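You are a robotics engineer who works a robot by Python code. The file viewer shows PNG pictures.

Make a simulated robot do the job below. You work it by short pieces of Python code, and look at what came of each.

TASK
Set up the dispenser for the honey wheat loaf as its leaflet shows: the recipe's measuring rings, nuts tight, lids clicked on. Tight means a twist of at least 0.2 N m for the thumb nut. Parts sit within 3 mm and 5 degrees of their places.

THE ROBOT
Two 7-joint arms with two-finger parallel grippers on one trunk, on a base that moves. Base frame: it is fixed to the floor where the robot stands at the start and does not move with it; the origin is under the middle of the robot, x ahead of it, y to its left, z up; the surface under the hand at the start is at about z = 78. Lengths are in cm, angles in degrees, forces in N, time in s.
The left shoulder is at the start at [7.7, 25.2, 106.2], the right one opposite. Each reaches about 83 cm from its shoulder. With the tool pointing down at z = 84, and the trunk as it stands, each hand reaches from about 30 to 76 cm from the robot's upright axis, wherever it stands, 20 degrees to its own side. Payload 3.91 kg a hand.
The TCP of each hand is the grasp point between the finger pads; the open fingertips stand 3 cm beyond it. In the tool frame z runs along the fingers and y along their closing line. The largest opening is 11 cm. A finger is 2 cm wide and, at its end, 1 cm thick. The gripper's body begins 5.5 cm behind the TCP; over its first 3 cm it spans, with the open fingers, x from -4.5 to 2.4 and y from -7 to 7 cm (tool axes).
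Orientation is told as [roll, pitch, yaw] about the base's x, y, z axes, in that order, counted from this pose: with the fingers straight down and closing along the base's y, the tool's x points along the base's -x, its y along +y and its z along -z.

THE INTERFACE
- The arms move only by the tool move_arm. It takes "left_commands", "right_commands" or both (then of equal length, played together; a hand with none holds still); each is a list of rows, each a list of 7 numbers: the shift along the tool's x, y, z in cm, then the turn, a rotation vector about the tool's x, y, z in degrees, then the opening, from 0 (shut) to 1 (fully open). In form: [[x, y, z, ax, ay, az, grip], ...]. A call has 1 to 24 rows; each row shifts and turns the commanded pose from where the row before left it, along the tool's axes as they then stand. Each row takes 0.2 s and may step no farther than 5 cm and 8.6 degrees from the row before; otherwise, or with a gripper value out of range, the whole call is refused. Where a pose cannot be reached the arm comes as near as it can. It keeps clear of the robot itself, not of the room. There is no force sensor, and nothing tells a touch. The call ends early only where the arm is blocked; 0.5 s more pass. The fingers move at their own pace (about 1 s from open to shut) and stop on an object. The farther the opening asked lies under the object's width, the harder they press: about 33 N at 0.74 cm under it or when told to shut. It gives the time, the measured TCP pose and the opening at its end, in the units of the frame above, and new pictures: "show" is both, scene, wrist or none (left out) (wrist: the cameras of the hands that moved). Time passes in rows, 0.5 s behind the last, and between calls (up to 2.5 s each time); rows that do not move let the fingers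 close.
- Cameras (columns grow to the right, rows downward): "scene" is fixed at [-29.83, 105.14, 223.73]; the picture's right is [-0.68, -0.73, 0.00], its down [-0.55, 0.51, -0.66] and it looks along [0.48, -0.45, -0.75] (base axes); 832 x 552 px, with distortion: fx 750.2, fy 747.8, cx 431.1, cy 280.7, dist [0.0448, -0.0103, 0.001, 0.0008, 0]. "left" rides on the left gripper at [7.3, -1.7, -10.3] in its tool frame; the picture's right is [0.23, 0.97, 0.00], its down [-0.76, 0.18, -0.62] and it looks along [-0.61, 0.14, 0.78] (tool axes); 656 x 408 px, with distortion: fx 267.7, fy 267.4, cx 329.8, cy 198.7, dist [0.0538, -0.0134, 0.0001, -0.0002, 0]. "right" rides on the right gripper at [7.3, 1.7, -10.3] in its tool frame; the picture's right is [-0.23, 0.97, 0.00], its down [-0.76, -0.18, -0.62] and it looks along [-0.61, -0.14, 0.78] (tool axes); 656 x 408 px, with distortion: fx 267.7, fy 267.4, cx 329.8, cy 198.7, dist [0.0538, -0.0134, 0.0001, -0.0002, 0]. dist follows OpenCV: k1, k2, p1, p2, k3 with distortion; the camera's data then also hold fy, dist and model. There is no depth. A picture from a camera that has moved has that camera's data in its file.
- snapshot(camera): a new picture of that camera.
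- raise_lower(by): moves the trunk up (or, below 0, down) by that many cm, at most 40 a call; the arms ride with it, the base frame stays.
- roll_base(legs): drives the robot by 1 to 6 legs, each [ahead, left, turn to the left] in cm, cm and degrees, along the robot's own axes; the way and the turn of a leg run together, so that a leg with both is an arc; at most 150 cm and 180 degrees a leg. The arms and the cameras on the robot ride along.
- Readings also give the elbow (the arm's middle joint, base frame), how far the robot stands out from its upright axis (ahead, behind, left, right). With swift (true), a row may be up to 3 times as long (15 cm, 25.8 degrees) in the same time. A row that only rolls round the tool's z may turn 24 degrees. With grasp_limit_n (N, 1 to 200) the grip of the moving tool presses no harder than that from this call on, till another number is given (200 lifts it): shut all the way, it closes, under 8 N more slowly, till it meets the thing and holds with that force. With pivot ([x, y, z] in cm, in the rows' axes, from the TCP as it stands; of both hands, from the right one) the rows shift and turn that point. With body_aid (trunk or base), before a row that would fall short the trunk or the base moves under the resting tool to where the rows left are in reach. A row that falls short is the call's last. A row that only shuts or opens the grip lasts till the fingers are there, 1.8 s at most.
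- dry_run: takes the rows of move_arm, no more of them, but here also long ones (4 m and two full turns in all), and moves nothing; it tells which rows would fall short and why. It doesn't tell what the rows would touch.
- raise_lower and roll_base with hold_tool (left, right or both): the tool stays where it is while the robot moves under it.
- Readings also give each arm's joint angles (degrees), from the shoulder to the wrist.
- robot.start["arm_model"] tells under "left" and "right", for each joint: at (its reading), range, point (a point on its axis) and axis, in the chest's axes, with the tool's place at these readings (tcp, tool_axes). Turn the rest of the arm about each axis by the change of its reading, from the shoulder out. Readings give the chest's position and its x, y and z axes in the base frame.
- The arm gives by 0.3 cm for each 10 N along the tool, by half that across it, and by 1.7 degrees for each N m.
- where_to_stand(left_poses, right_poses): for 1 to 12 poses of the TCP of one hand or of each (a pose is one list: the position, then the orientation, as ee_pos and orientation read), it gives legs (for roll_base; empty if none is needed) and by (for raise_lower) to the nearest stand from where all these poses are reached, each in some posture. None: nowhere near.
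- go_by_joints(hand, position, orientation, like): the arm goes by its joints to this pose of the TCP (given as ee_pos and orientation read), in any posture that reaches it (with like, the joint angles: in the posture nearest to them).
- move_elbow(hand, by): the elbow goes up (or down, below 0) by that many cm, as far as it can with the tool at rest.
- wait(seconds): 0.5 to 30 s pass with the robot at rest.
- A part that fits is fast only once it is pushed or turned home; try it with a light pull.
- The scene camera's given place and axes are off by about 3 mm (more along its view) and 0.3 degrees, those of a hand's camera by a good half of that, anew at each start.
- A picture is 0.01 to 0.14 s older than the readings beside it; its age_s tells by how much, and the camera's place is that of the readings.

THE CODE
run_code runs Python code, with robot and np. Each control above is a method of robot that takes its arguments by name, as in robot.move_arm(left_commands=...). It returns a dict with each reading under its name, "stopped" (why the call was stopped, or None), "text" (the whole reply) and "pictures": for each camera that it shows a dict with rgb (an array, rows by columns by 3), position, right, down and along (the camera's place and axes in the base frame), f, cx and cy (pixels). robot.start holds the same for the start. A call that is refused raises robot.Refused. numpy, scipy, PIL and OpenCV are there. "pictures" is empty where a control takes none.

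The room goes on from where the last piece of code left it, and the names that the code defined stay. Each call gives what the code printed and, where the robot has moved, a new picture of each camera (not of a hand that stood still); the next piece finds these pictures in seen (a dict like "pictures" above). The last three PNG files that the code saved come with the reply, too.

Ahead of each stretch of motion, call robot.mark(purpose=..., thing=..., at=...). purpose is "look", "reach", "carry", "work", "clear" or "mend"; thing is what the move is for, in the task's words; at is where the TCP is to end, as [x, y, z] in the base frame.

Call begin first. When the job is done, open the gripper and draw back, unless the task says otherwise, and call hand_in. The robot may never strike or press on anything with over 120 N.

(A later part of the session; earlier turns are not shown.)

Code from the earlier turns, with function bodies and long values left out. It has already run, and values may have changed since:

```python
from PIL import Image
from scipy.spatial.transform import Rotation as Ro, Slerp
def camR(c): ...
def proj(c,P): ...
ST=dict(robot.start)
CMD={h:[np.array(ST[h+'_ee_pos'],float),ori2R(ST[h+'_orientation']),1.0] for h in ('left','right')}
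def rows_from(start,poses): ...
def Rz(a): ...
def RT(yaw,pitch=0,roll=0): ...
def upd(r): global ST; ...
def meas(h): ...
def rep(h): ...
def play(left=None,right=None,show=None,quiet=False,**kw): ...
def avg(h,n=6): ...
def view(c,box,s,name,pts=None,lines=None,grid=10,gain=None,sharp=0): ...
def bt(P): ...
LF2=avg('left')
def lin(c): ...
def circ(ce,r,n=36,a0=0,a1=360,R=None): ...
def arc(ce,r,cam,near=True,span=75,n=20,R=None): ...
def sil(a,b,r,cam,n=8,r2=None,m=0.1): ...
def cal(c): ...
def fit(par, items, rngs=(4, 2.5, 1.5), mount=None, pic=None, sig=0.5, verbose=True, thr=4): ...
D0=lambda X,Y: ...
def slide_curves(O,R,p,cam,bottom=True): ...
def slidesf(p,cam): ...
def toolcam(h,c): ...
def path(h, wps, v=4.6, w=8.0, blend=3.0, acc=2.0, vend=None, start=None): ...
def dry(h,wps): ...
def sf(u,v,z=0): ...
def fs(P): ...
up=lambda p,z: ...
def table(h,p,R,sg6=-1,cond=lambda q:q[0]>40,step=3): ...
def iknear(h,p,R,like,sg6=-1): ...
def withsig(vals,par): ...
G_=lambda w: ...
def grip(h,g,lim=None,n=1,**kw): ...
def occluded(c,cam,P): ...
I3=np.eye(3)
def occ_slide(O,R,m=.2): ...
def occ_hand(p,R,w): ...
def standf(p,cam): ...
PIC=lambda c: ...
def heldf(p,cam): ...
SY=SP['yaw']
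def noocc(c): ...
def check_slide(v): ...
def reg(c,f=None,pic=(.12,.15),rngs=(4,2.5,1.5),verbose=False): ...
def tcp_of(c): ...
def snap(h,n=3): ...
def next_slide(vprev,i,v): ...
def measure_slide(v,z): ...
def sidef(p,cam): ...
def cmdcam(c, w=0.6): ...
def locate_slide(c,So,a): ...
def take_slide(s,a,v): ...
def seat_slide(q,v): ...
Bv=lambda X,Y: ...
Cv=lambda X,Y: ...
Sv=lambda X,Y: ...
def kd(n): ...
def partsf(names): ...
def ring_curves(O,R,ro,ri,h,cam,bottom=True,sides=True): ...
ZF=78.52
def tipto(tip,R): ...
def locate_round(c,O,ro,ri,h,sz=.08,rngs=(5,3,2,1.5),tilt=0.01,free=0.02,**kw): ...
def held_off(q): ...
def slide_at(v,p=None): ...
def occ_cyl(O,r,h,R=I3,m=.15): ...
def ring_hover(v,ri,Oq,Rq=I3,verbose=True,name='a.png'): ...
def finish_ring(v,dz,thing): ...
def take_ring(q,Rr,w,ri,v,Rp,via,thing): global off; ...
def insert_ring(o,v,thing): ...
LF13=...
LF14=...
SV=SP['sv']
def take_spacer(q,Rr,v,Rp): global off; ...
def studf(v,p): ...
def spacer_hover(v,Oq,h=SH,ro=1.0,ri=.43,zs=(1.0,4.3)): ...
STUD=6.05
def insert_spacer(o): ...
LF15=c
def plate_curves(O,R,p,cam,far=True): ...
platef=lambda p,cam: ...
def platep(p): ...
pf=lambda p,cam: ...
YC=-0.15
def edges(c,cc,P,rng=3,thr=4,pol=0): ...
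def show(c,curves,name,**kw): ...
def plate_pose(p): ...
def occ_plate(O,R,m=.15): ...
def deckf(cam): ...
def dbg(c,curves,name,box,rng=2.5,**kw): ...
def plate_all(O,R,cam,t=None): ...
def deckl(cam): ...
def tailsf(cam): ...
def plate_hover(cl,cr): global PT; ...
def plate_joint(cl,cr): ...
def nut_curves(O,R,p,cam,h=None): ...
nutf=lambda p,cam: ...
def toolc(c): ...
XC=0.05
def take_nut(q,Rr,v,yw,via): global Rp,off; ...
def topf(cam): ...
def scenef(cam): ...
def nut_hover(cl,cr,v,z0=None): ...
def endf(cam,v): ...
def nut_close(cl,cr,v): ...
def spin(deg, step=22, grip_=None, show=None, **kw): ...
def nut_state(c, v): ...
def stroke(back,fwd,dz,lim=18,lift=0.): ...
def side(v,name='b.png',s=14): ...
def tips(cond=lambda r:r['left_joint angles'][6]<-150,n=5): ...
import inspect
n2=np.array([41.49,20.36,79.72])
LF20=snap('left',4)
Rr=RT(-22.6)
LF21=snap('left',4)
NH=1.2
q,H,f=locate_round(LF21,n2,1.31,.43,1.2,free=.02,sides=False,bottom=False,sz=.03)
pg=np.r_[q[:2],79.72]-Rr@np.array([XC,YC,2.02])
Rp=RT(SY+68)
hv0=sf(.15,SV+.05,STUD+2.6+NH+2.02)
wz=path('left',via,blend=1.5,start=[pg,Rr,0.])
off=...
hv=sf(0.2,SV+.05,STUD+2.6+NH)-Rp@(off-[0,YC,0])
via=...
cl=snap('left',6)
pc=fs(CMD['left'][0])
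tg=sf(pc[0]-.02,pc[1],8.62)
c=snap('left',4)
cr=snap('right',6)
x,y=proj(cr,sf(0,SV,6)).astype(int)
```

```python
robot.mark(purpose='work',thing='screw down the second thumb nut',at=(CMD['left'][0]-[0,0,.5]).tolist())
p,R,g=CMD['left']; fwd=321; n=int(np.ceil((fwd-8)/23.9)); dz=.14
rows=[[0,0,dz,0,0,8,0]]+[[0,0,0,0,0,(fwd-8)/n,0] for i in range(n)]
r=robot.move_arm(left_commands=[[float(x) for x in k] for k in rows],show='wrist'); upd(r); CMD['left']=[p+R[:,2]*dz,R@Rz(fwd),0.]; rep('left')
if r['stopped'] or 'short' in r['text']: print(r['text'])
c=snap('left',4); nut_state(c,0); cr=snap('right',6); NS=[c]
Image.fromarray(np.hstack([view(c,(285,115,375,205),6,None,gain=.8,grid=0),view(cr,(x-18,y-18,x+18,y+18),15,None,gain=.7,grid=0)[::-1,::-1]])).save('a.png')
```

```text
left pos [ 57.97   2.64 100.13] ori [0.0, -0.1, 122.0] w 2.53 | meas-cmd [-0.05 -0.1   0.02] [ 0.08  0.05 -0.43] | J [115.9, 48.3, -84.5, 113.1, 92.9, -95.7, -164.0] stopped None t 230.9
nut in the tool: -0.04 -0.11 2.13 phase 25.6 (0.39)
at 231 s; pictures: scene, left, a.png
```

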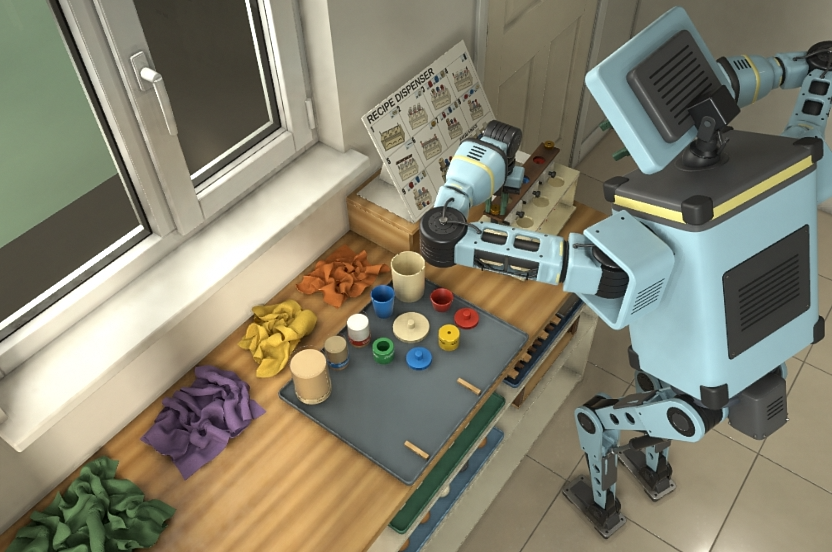

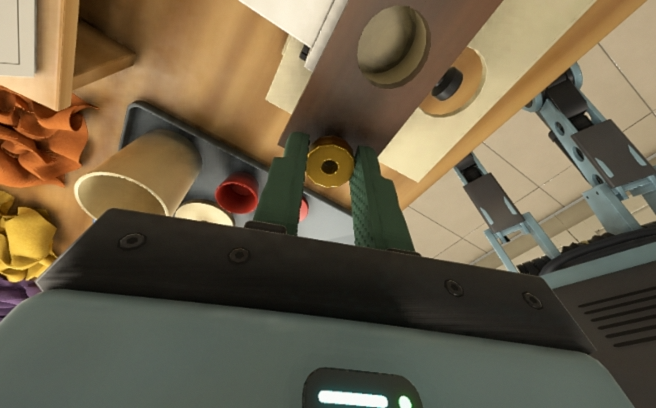

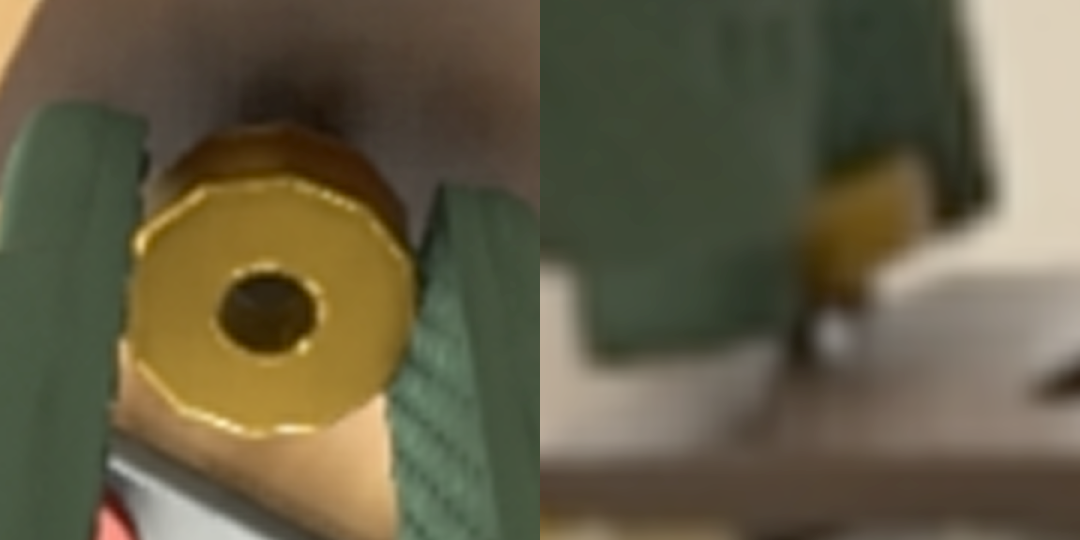

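```python
def nut_h(c,v):
    p=dict(c); p.pop('d',None); p['occ']=occ_hand(p['cmd'][0],p['cmd'][1],2.6)+occ_cyl(sf(0,v,6.6),1.45,1.4,m=.1)
    fit({},[(p,lambda q,cam:endf(cam,v))],rngs=(4,2.5,1.5,1.2),pic=(.2,.15),thr=2.5,verbose=False)
    z0=fs(p['cmd'][0])[2]-1.95
    B_=fit(dict(u=(0.03,.03),v=(v,.03),z=(z0,.4)),[(noocc(p),lambda q,cam:[circ(sf(q['u'],q['v'],q['z']),.43,24),circ(sf(q['u'],q['v'],q['z']),1.31,48)])],rngs=(4,2.5,1.5),verbose=False)
    print('   nut top',{k:round(v_,2) for k,v_ in B_.items()},'cmd',np.round(fs(p['cmd'][0]),2)); return B_['z']
nut_h(NS[0],SV)
for i in range(3):
    o=stroke(330,330,.115,lim=20)
    if o is None: break
    NS.append(o[1]); nut_h(o[1],SV)
Image.fromarray(np.hstack([view(p,(313,150,345,182),8,None,gain=.7,grid=0) for p in NS])).save('c.png')
```

```text
nut top {'u': 0.02, 'v': 14.79, 'z': 6.41} cmd [ 0.24 14.89  8.48]
left pos [ 57.97   2.61 100.01] ori [0.2, 0.1, 92.2] w 2.57 | meas-cmd [-0.05 -0.13 -0.1 ] [-0.11  0.2  -0.23] | J [120.2, 48.5, -91.0, 113.0, 94.8, -91.4, 165.7] stopped None t 235.9
left pos [58.05  2.67 99.84] ori [0.0, -0.3, 122.2] w 2.47 | meas-cmd [ 0.03 -0.07 -0.15] [ 0.25  0.16 -0.23] | J [115.4, 48.4, -84.3, 113.2, 92.6, -95.6, -163.8] stopped None t 239.2
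nut in the tool: 0.10 -0.15 1.75 phase 25.8 (0.22)
nut in the tool: 0.01 -0.11 2.07 phase 20.2 (0.32)
   nut top {'u': 0.04, 'v': 14.8, 'z': 6.23} cmd [ 0.24 14.89  8.37]
left pos [57.99  2.58 99.8 ] ori [0.2, 0.0, 92.4] w 2.57 | meas-cmd [-0.03 -0.16 -0.19] [-0.01  0.2  -0.03] | J [120.0, 48.5, -90.2, 113.1, 94.7, -91.9, 166.2] stopped None t 243.8
left pos [57.94  2.7  99.78] ori [-0.1, -0.4, 122.3] w 2.52 | meas-cmd [-0.08 -0.04 -0.1 ] [ 0.39  0.13 -0.13] | J [115.2, 48.2, -84.3, 113.1, 92.5, -95.7, -163.7] stopped None t 247.2
nut in the tool: -0.08 -0.12 2.00 phase 16.3 (0.53)
nut in the tool: -0.03 -0.10 2.06 phase 13.3 (0.30)
   nut top {'u': 0.0, 'v': 14.77, 'z': 6.24} cmd [ 0.24 14.89  8.25]
left pos [58.03  2.63 99.72] ori [0.4, 0.1, 92.5] w 2.56 | meas-cmd [ 0.01 -0.11 -0.16] [-0.12  0.4   0.07] | J [119.4, 48.5, -89.9, 113.0, 94.5, -92.1, 166.1] stopped None t 252.1
left pos [57.98  2.58 99.69] ori [-0.1, -0.2, 122.2] w 2.51 | meas-cmd [-0.04 -0.16 -0.07] [ 0.22  0.02 -0.23] | J [115.2, 48.3, -84.7, 113.1, 92.3, -95.2, -163.7] stopped None t 255.5
nut in the tool: -0.05 -0.12 2.01 phase 17.8 (0.52)
nut in the tool: -0.13 -0.10 2.05 phase 7.8 (0.27)
   nut top {'u': 0.01, 'v': 14.78, 'z': 6.1} cmd [ 0.24 14.89  8.14]
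at 256 s; pictures: scene, left, a.png, c.png
```

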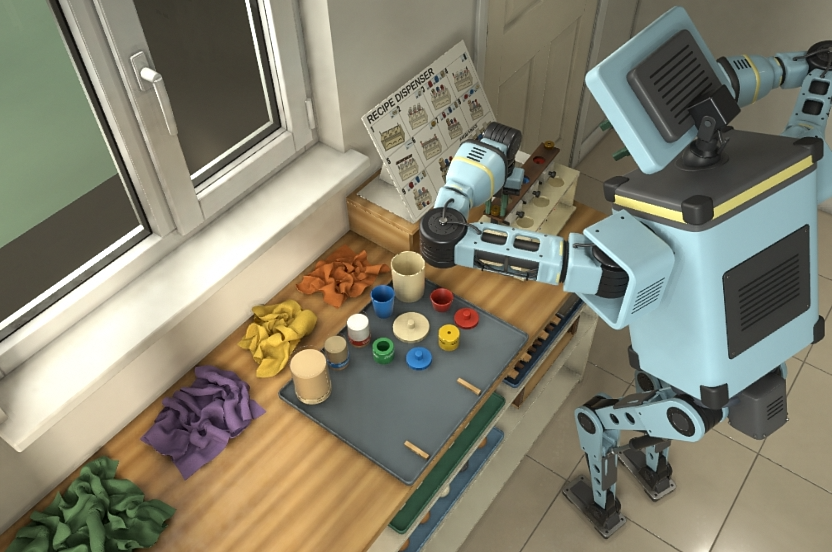

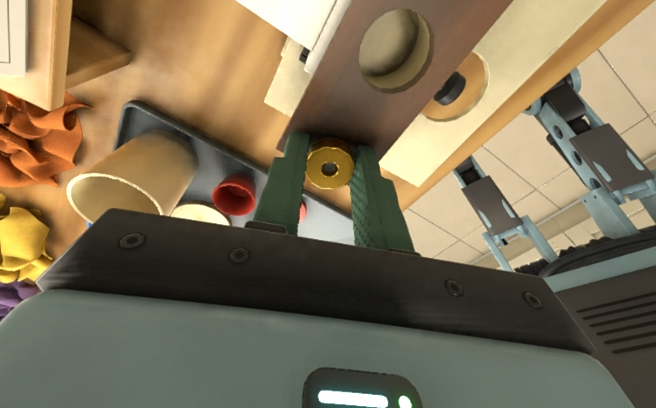

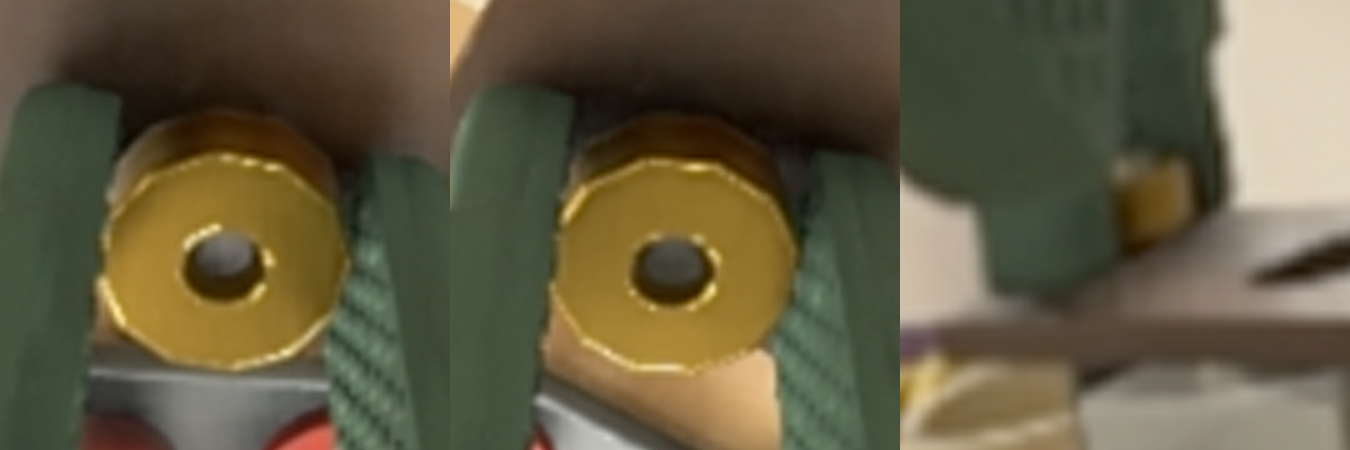

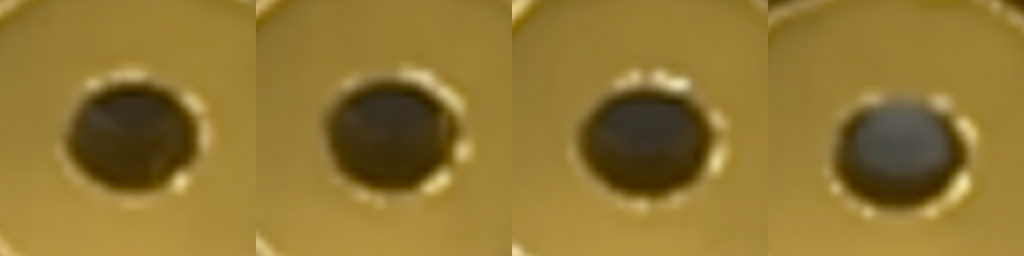

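```python
o=stroke(330,282,.04,lim=20); NS.append(o[1]); nut_h(o[1],SV)
cs_=[o[1]]
for i in range(2):
    r=spin(24,step=12,grasp_limit_n=200)
    c=snap('left',6); nut_state(c,0); cs_.append(c)
    if abs(Ro.from_matrix(meas('left')[1]@CMD['left'][1].T).as_rotvec(degrees=True)[2])>1.2: break
nut_h(c,SV)
Image.fromarray(np.hstack([view(c,(285,115,375,205),5,None,gain=.7,grid=0) for c in cs_])).save('a.png')
Image.fromarray(np.hstack([view(p,(313,150,345,182),8,None,gain=.7,grid=0) for p in NS[1:4]+[c]])).save('c.png')
```

```text
left pos [57.93  2.59 99.74] ori [0.4, -0.1, 92.2] w 2.59 | meas-cmd [-0.09 -0.15 -0.02] [ 0.08  0.4  -0.23] | J [120.0, 48.5, -90.3, 113.1, 94.7, -92.0, 166.0] stopped None t 260.4
left pos [57.9   2.78 99.61] ori [-0.3, -0.3, 170.4] w 2.53 | meas-cmd [-0.12  0.04 -0.11] [ 0.35  0.25 -0.03] | J [116.3, 48.4, -86.3, 113.1, 92.8, -94.4, -115.7] stopped None t 263.7
nut in the tool: -0.10 -0.10 2.10 phase 8.5 (0.39)
nut in the tool: 0.11 -0.16 1.89 phase 15.3 (0.28)
   nut top {'u': 0.02, 'v': 14.78, 'z': 6.2} cmd [ 0.24 14.89  8.1 ]
left pos [58.    2.73 99.48] ori [0.1, -0.2, 146.7] w 2.59 | meas-cmd [-0.02 -0.01 -0.24] [0.03 0.22 0.27] | J [115.2, 48.5, -84.9, 113.1, 92.4, -94.9, -139.4] stopped None t 264.6
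nut in the tool: 0.02 -0.14 1.93 phase 26.8 (0.41)
left pos [57.99  2.73 99.47] ori [0.2, -0.2, 122.9] w 2.52 | meas-cmd [-0.03 -0.01 -0.25] [0.06 0.28 0.47] | J [115.2, 48.4, -84.9, 113.1, 92.5, -95.0, -163.1] stopped None t 265.5
nut in the tool: -0.05 -0.10 2.07 phase 4.3 (0.31)
   nut top {'u': 0.07, 'v': 14.82, 'z': 5.97} cmd [ 0.24 14.89  8.1 ]
at 265 s; pictures: scene, a.png, c.png
```

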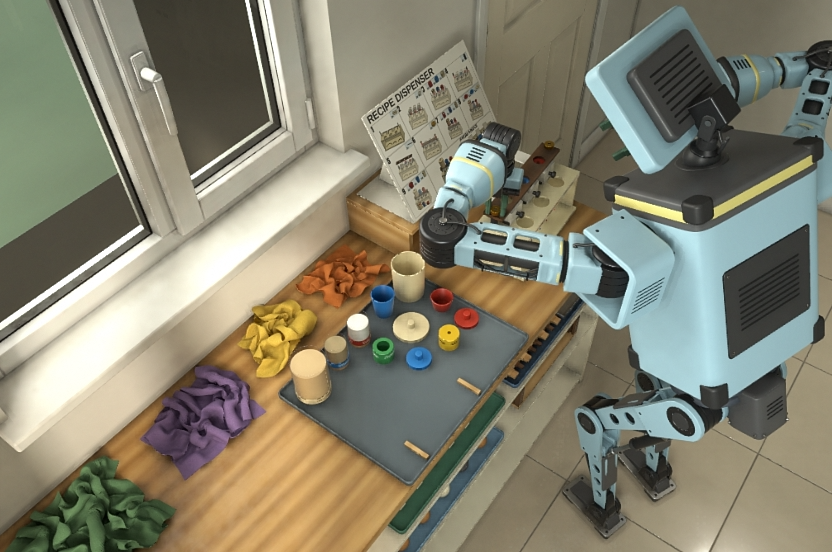

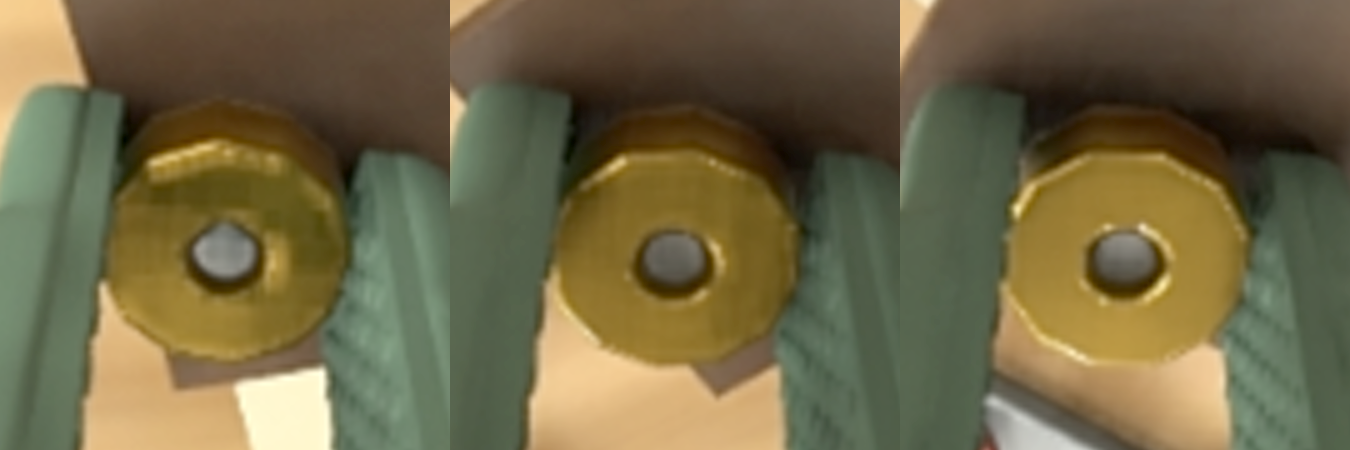

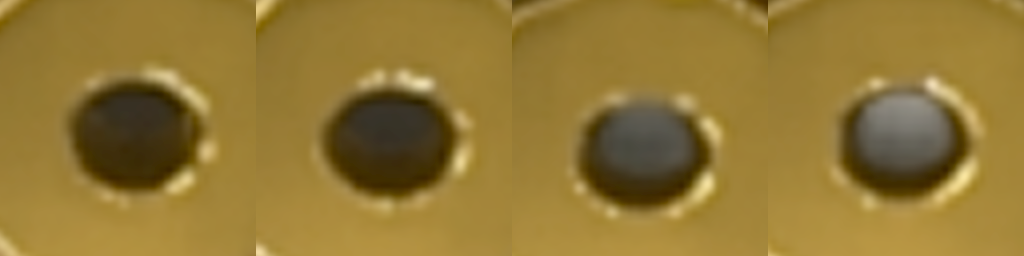

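```python
HP={'flour':np.array([57.35,60.89,84.5]),'yeast':np.array([60.23,51.7,82.5]),'salt':np.array([61.45,43.97,82.5])}
pics={k:v for k,v in globals().items() if isinstance(v,dict) and 'rgb' in v and (k[:2] in('LF','RT','SC') or k in('R1','R2','R3','R4','Rm'))}
for k,c in pics.items():
    out=[]
    for nm,P in HP.items():
        Q=(P-c['position'])@camR(c).T
        if Q[2]<1 or (Q[0]**2+Q[1]**2)>2.8*Q[2]**2: continue
        x,y=proj(c,P); H_,W_=c['rgb'].shape[:2]
        if 0<x<W_ and 0<y<H_ and (W_>700 or y<210+(x-100)*.12): out.append((nm,round(x),round(y),round(np.linalg.norm(Q)),round(np.degrees(np.arcsin((c['position'][2]-P[2])/np.linalg.norm(Q))))))
    if out: print(k,out)
cr=snap('right',12); x,y=proj(cr,np.array([60,52,84.])).astype(int); print(x,y)
Image.fromarray(view(cr,(x-45,y-35,x+45,y+35),12,None,grid=0,gain=.7,sharp=.5)[::-1,::-1]).save('a.png')
SC7=avg('scene',8); SC7['cam']='scene'; view(SC7,(280,240,470,410),6,'b.png',sharp=.5,grid=20)
Image.fromarray(np.hstack([view(LF20,(530,200,656,340),5,None,grid=0)[::-1,::-1],view(LF21,(530,250,656,390),5,None,grid=0)[::-1,::-1]])).save('c.png')
```

```text
SC0 [('flour', 310, 378, 170, 55), ('yeast', 335, 352, 176, 53), ('salt', 358, 331, 179, 52)]
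LF0 [('flour', 461, 243, 50, 37), ('yeast', 399, 237, 49, 42), ('salt', 355, 235, 47, 44)]
SC1 [('flour', 310, 378, 170, 55), ('yeast', 335, 352, 176, 53), ('salt', 358, 331, 179, 52)]
R1 [('flour', 490, 120, 90, 14), ('yeast', 463, 113, 83, 17), ('salt', 445, 110, 76, 19)]
R2 [('flour', 532, 111, 96, 14), ('yeast', 505, 104, 88, 16), ('salt', 487, 102, 81, 17)]
LF1 [('flour', 460, 244, 50, 37), ('yeast', 399, 237, 49, 42), ('salt', 354, 235, 47, 44)]
SC2 [('flour', 310, 378, 170, 55), ('yeast', 335, 352, 176, 53), ('salt', 358, 331, 179, 52)]
R3 [('flour', 609, 94, 104, 12), ('yeast', 579, 88, 97, 15), ('salt', 560, 87, 90, 16)]
LF2 [('flour', 583, 197, 53, 36), ('yeast', 501, 198, 49, 42), ('salt', 448, 198, 45, 46)]
SC3 [('flour', 310, 378, 170, 55), ('yeast', 335, 352, 176, 53), ('salt', 358, 331, 179, 52)]
SC4 [('flour', 310, 378, 170, 55), ('yeast', 335, 352, 176, 53), ('salt', 358, 331, 179, 52)]
R4 [('flour', 508, 79, 106, 12), ('yeast', 488, 72, 98, 14), ('salt', 475, 69, 91, 15)]
SCm [('flour', 310, 378, 170, 55), ('yeast', 335, 352, 176, 53), ('salt', 358, 331, 179, 52)]
Rm [('flour', 508, 79, 106, 12), ('yeast', 488, 72, 98, 14), ('salt', 475, 69, 91, 15)]
LF8 [('yeast', 655, 273, 64, 23), ('salt', 614, 261, 57, 26)]
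SC5 [('flour', 310, 378, 170, 55), ('yeast', 335, 352, 176, 53), ('salt', 358, 331, 179, 52)]
LF13 [('yeast', 267, 199, 21, 50), ('salt', 173, 113, 19, 55)]
LF14 [('flour', 324, 220, 22, 27), ('yeast', 210, 185, 24, 30), ('salt', 99, 164, 27, 26)]
LF15 [('flour', 275, 214, 21, 27), ('yeast', 157, 177, 26, 27), ('salt', 36, 154, 29, 24)]
LF16 [('yeast', 609, 187, 62, 27), ('salt', 570, 175, 55, 30)]
SC6 [('flour', 310, 378, 170, 55), ('yeast', 335, 352, 176, 53), ('salt', 358, 331, 179, 52)]
489 76
at 265 s; pictures: a.png, b.png, c.png
```

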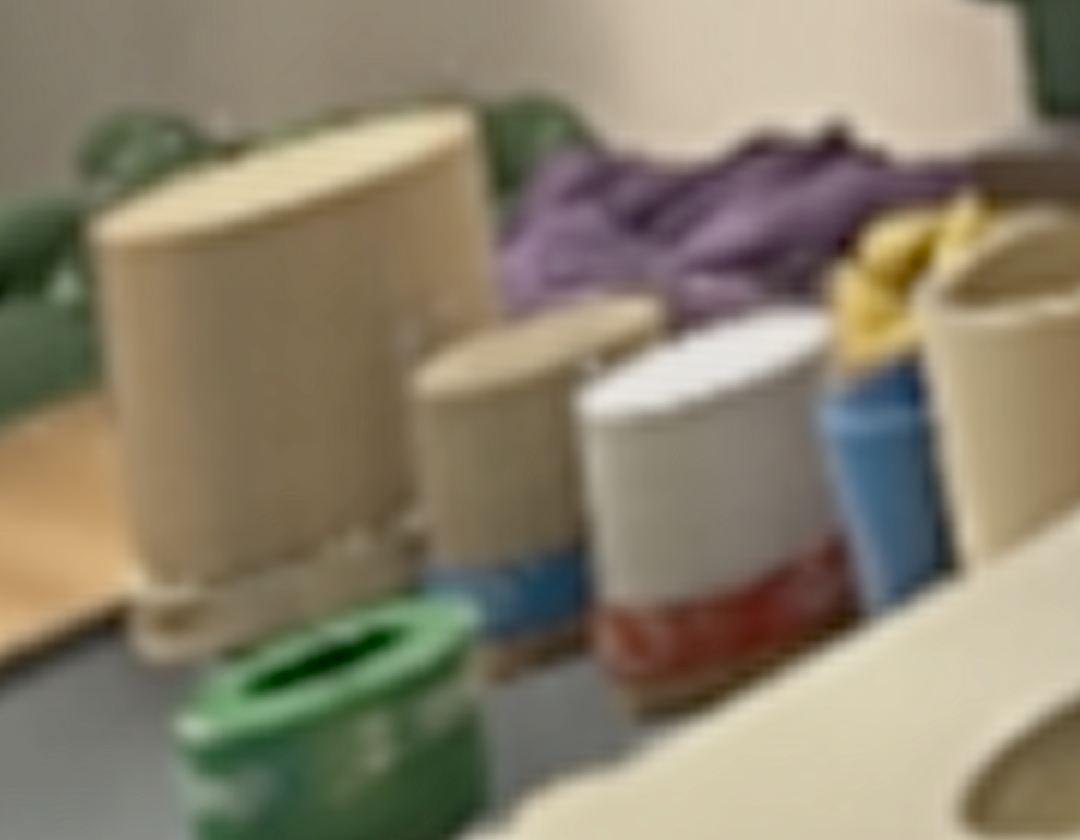

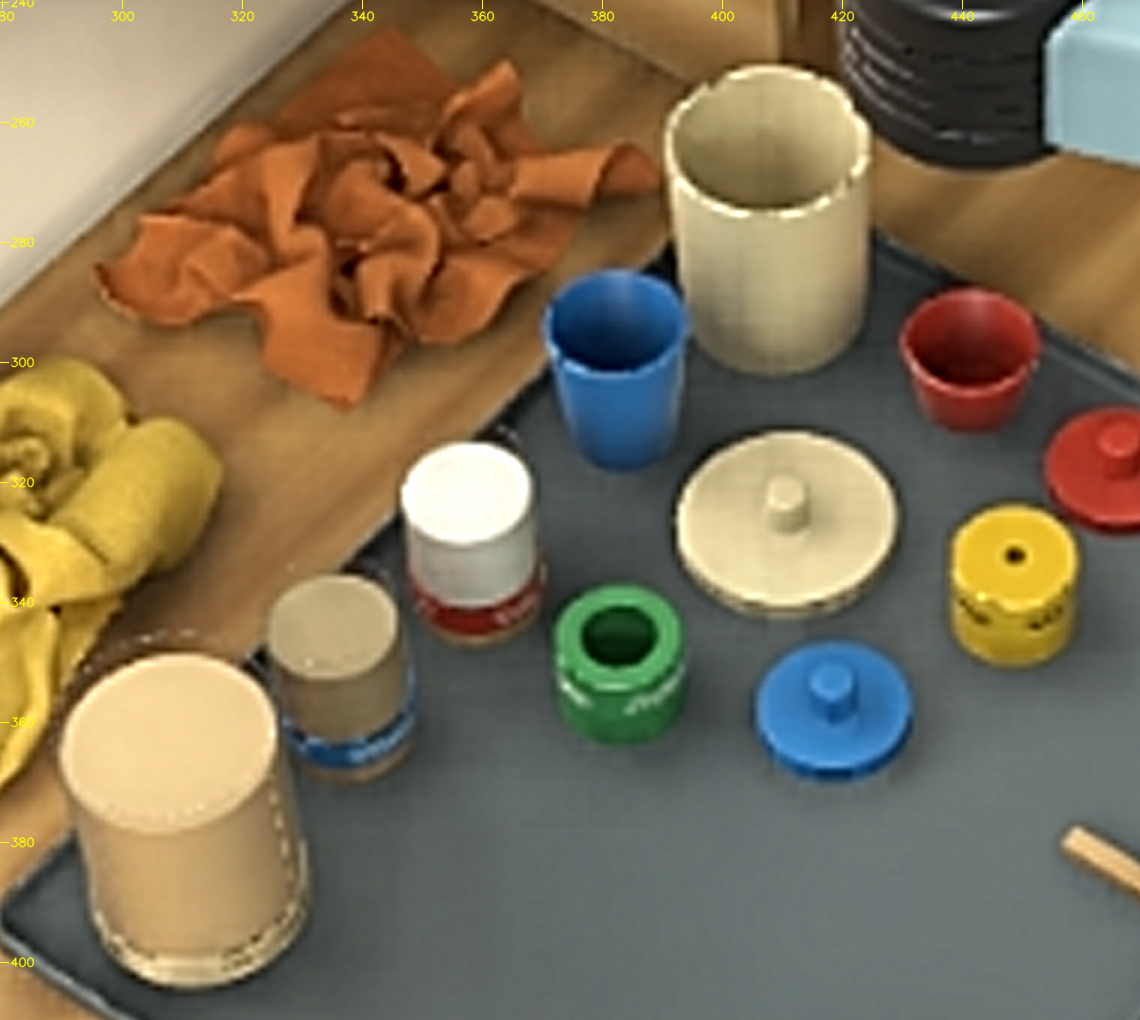

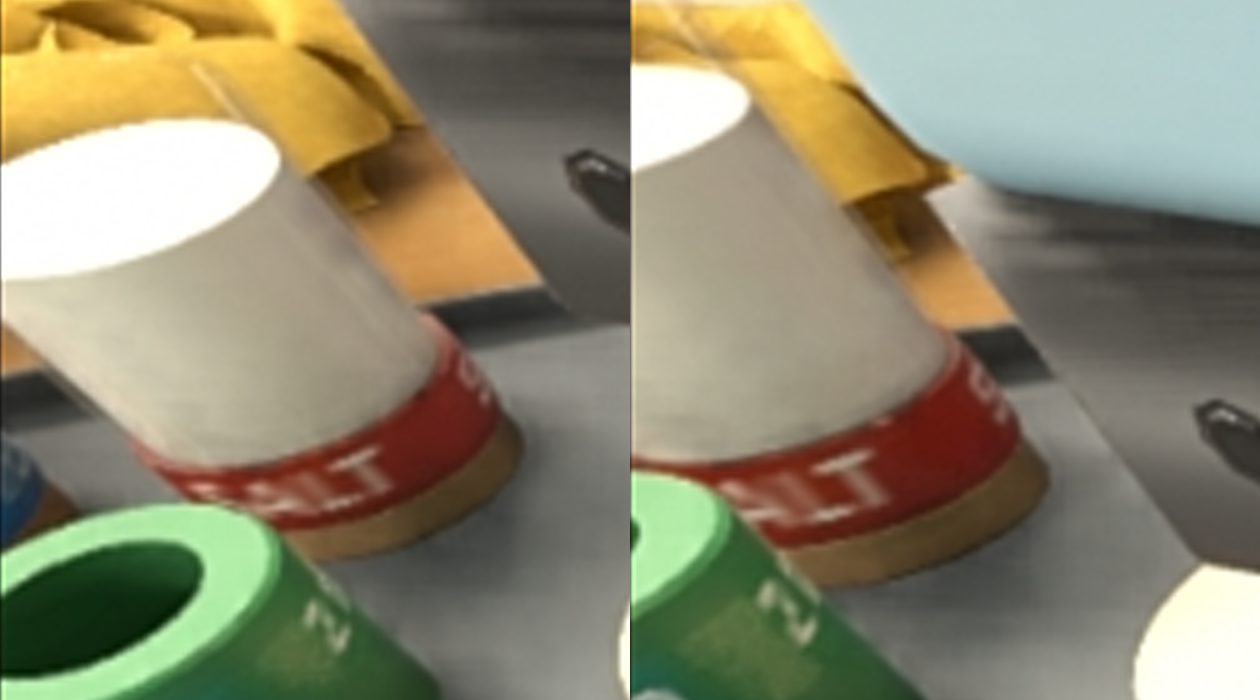

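```python
Image.fromarray(np.vstack([np.hstack([LF13['rgb'],LF14['rgb']]),np.hstack([LF15['rgb'],LF2['rgb']])])).save('a.png')
Image.fromarray(np.vstack([view(LF14,(40,100,400,260),4,None,grid=20,gain=.9),view(LF15,(0,90,360,250),4,None,grid=20,gain=.9)])).save('b.png')
Image.fromarray(view(LF13,(100,40,380,240),5,None,grid=20,gain=.9)).save('c.png')
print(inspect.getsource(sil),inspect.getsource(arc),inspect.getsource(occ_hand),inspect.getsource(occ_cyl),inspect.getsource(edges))
```

```text
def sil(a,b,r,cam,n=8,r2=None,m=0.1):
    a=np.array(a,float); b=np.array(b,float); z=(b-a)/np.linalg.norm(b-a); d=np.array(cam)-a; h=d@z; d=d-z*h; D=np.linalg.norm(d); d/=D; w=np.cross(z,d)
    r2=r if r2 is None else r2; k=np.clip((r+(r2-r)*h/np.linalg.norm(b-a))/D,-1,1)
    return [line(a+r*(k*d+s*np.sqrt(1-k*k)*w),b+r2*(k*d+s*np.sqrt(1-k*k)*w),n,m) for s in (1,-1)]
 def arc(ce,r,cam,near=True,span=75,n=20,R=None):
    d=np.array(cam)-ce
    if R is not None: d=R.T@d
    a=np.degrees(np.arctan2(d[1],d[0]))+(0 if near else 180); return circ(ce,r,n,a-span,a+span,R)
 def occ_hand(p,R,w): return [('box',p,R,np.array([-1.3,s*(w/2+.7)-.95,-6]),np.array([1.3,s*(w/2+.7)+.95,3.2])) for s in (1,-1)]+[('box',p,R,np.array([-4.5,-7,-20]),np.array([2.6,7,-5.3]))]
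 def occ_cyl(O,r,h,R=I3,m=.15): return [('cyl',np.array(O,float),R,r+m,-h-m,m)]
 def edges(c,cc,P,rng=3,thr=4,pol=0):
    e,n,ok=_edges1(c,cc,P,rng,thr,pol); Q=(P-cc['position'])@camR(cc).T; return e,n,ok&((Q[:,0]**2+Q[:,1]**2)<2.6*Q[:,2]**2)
at 265 s; pictures: a.png, b.png, c.png
```

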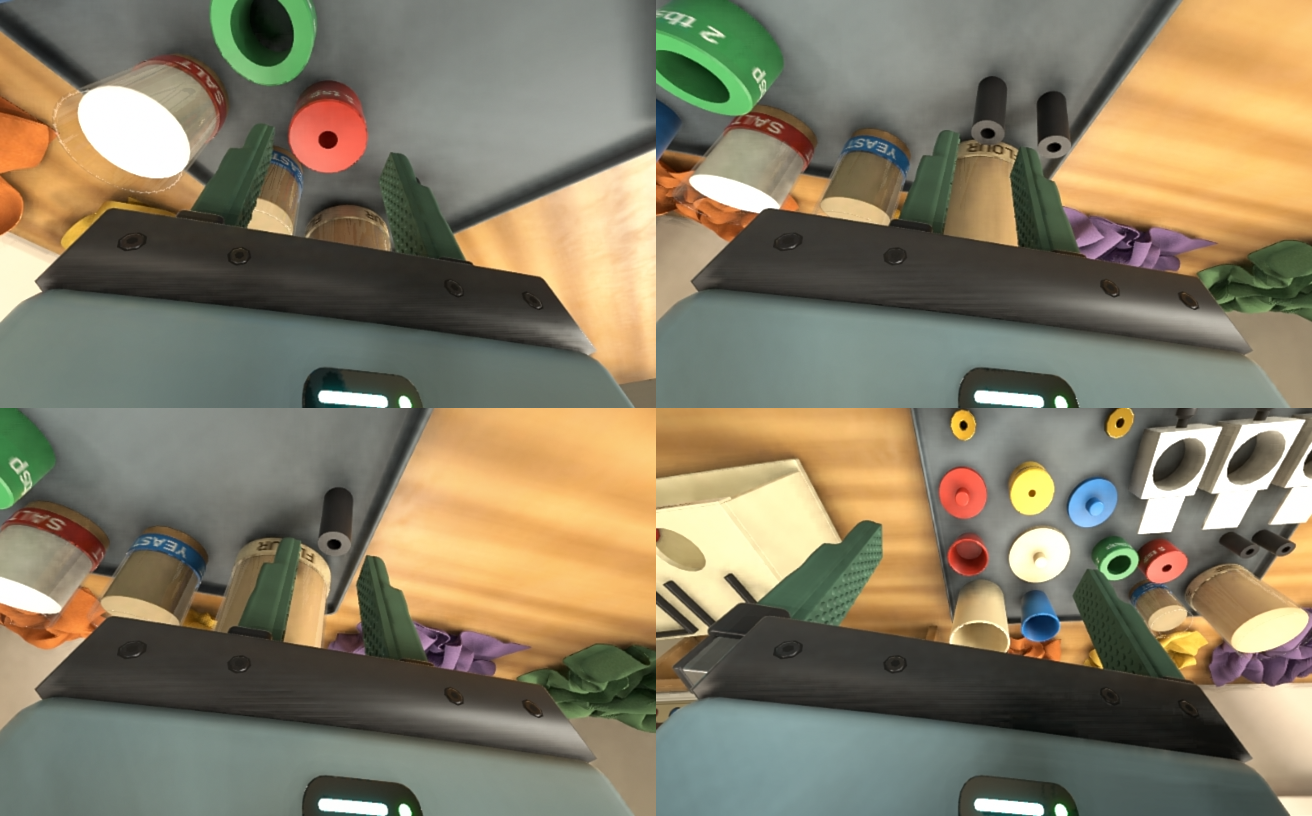

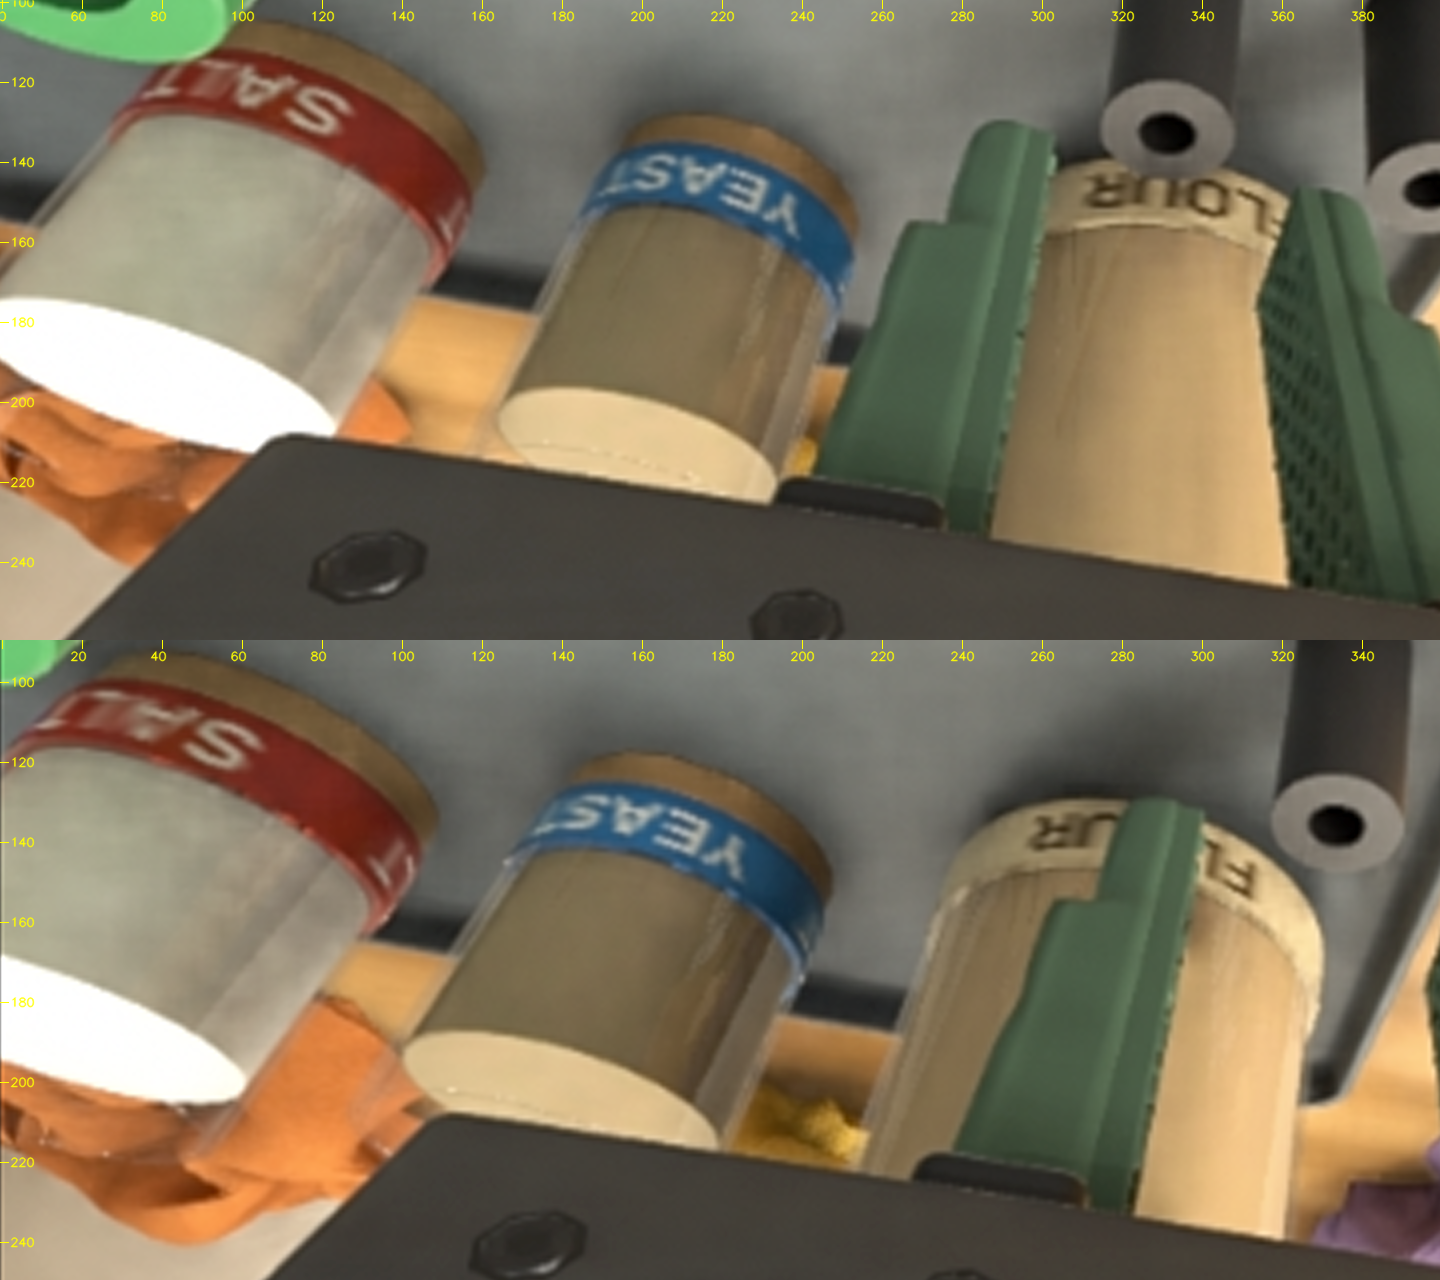

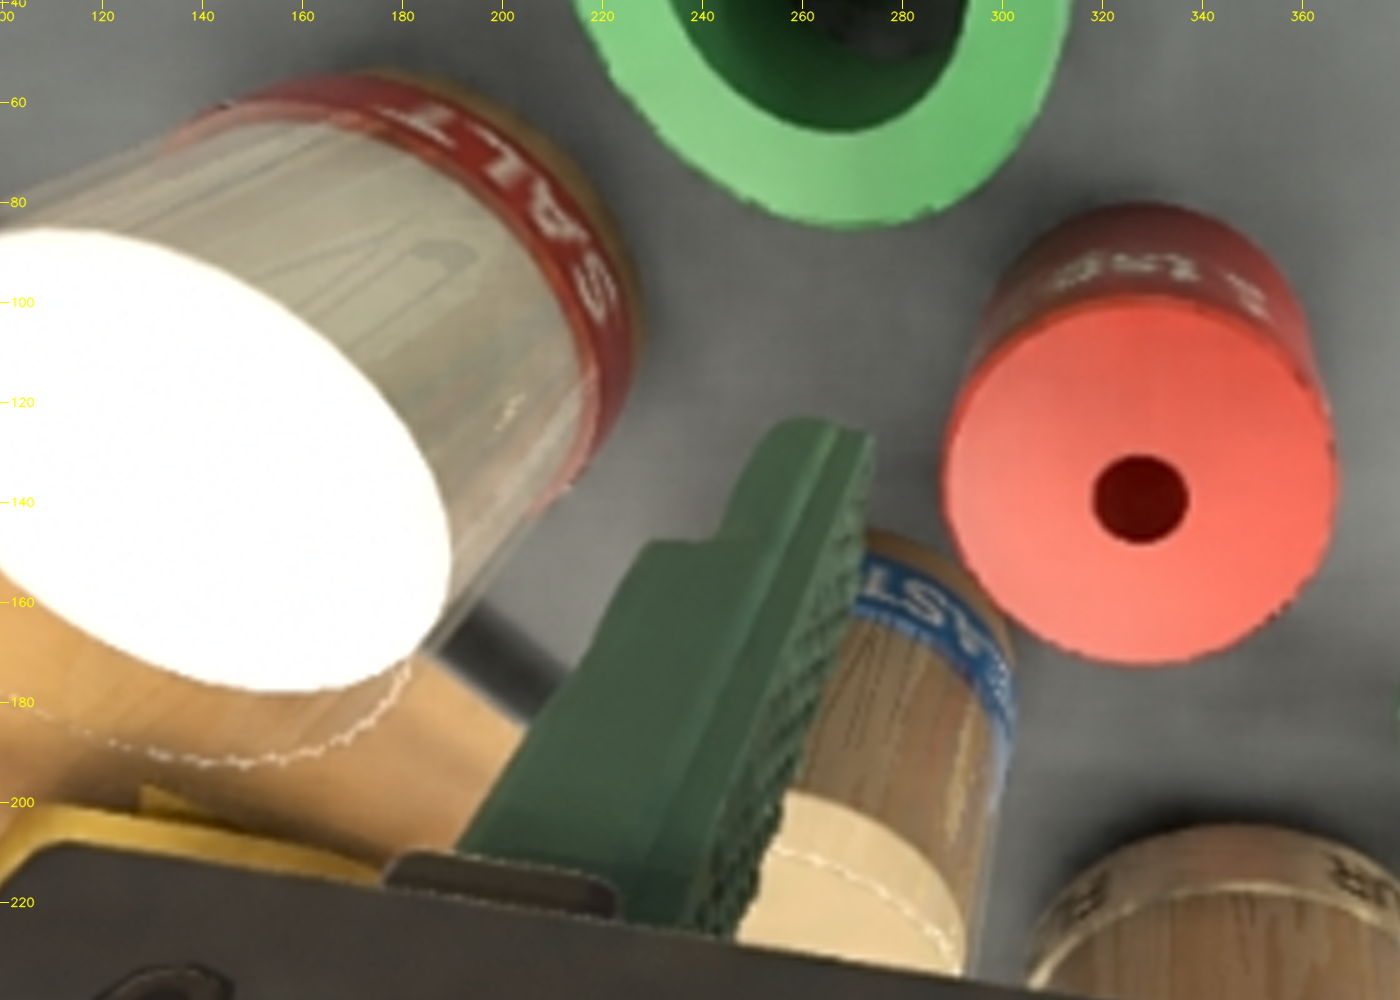

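```python
def hop_curves(O,R,g,cam,parts='cslb'):
    # O: point on the axis at the tray floor's level (the spigot's end); g: ro, rc, zc, z1 (label top), z0 (label bottom), zb (foot's bottom), rb
    z=R[:,2]; L=[]; d=(np.array(cam)-O)@R; D=max(np.hypot(d[0],d[1]),g['ro']*1.02); sp=np.degrees(np.arccos(g['ro']/D))*.85
    if 'c' in parts: L.append(circ(O+z*g['zc'],g['rc'],60,R=R))
    if 's' in parts and D>g['ro']*1.3: L+=sil(O+z*g['z0'],O+z*g['z1'],g['ro'],cam,4)
    if 'l' in parts and D>g['ro']*1.1:
        L.append(arc(O+z*g['z1'],g['ro'],cam,True,sp,24,R)); L.append(arc(O+z*g['z0'],g['ro'],cam,True,sp,24,R))
    if 'b' in parts and D>g['ro']*1.1: L.append(arc(O+z*g['zb'],g['rb'],cam,True,sp,24,R))
    if 'r' in parts: L.append(circ(O+z*g['zr'],g['ro']-.05,60,R=R))
    return L
gS=dict(ro=2.6,rc=2.3,zc=6.63,z1=2.9,z0=1.6,zb=.8,rb=2.6,zr=8.0)
gF=dict(ro=4.1,rc=3.8,zc=10.83,z1=2.9,z0=1.6,zb=.8,rb=2.6,zr=12.1)
HO={'flour':np.array([57.35,60.89,ZF]),'yeast':np.array([60.23,51.7,ZF]),'salt':np.array([61.45,43.97,ZF])}
def allh(c,HO,gS,gF,parts='cslbr'):
    cam=cal(c)['position']; return sum([hop_curves(HO[k],I3,gF if k=='flour' else gS,cam,parts) for k in HO],[])
Image.fromarray(np.vstack([show(LF14,allh(LF14,HO,gS,gF),None,s=4,box=(40,100,400,240),grid=0),show(LF15,allh(LF15,HO,gS,gF),None,s=4,box=(0,90,360,230),grid=0)])).save('a.png')
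show(LF13,allh(LF13,HO,gS,gF),'b.png',s=3,box=(40,40,420,260),grid=0)
show(LF2,allh(LF2,HO,gS,gF),'c.png',s=6,box=(430,140,650,260),grid=0)
```

```text
at 265 s; pictures: a.png, b.png, c.png
```

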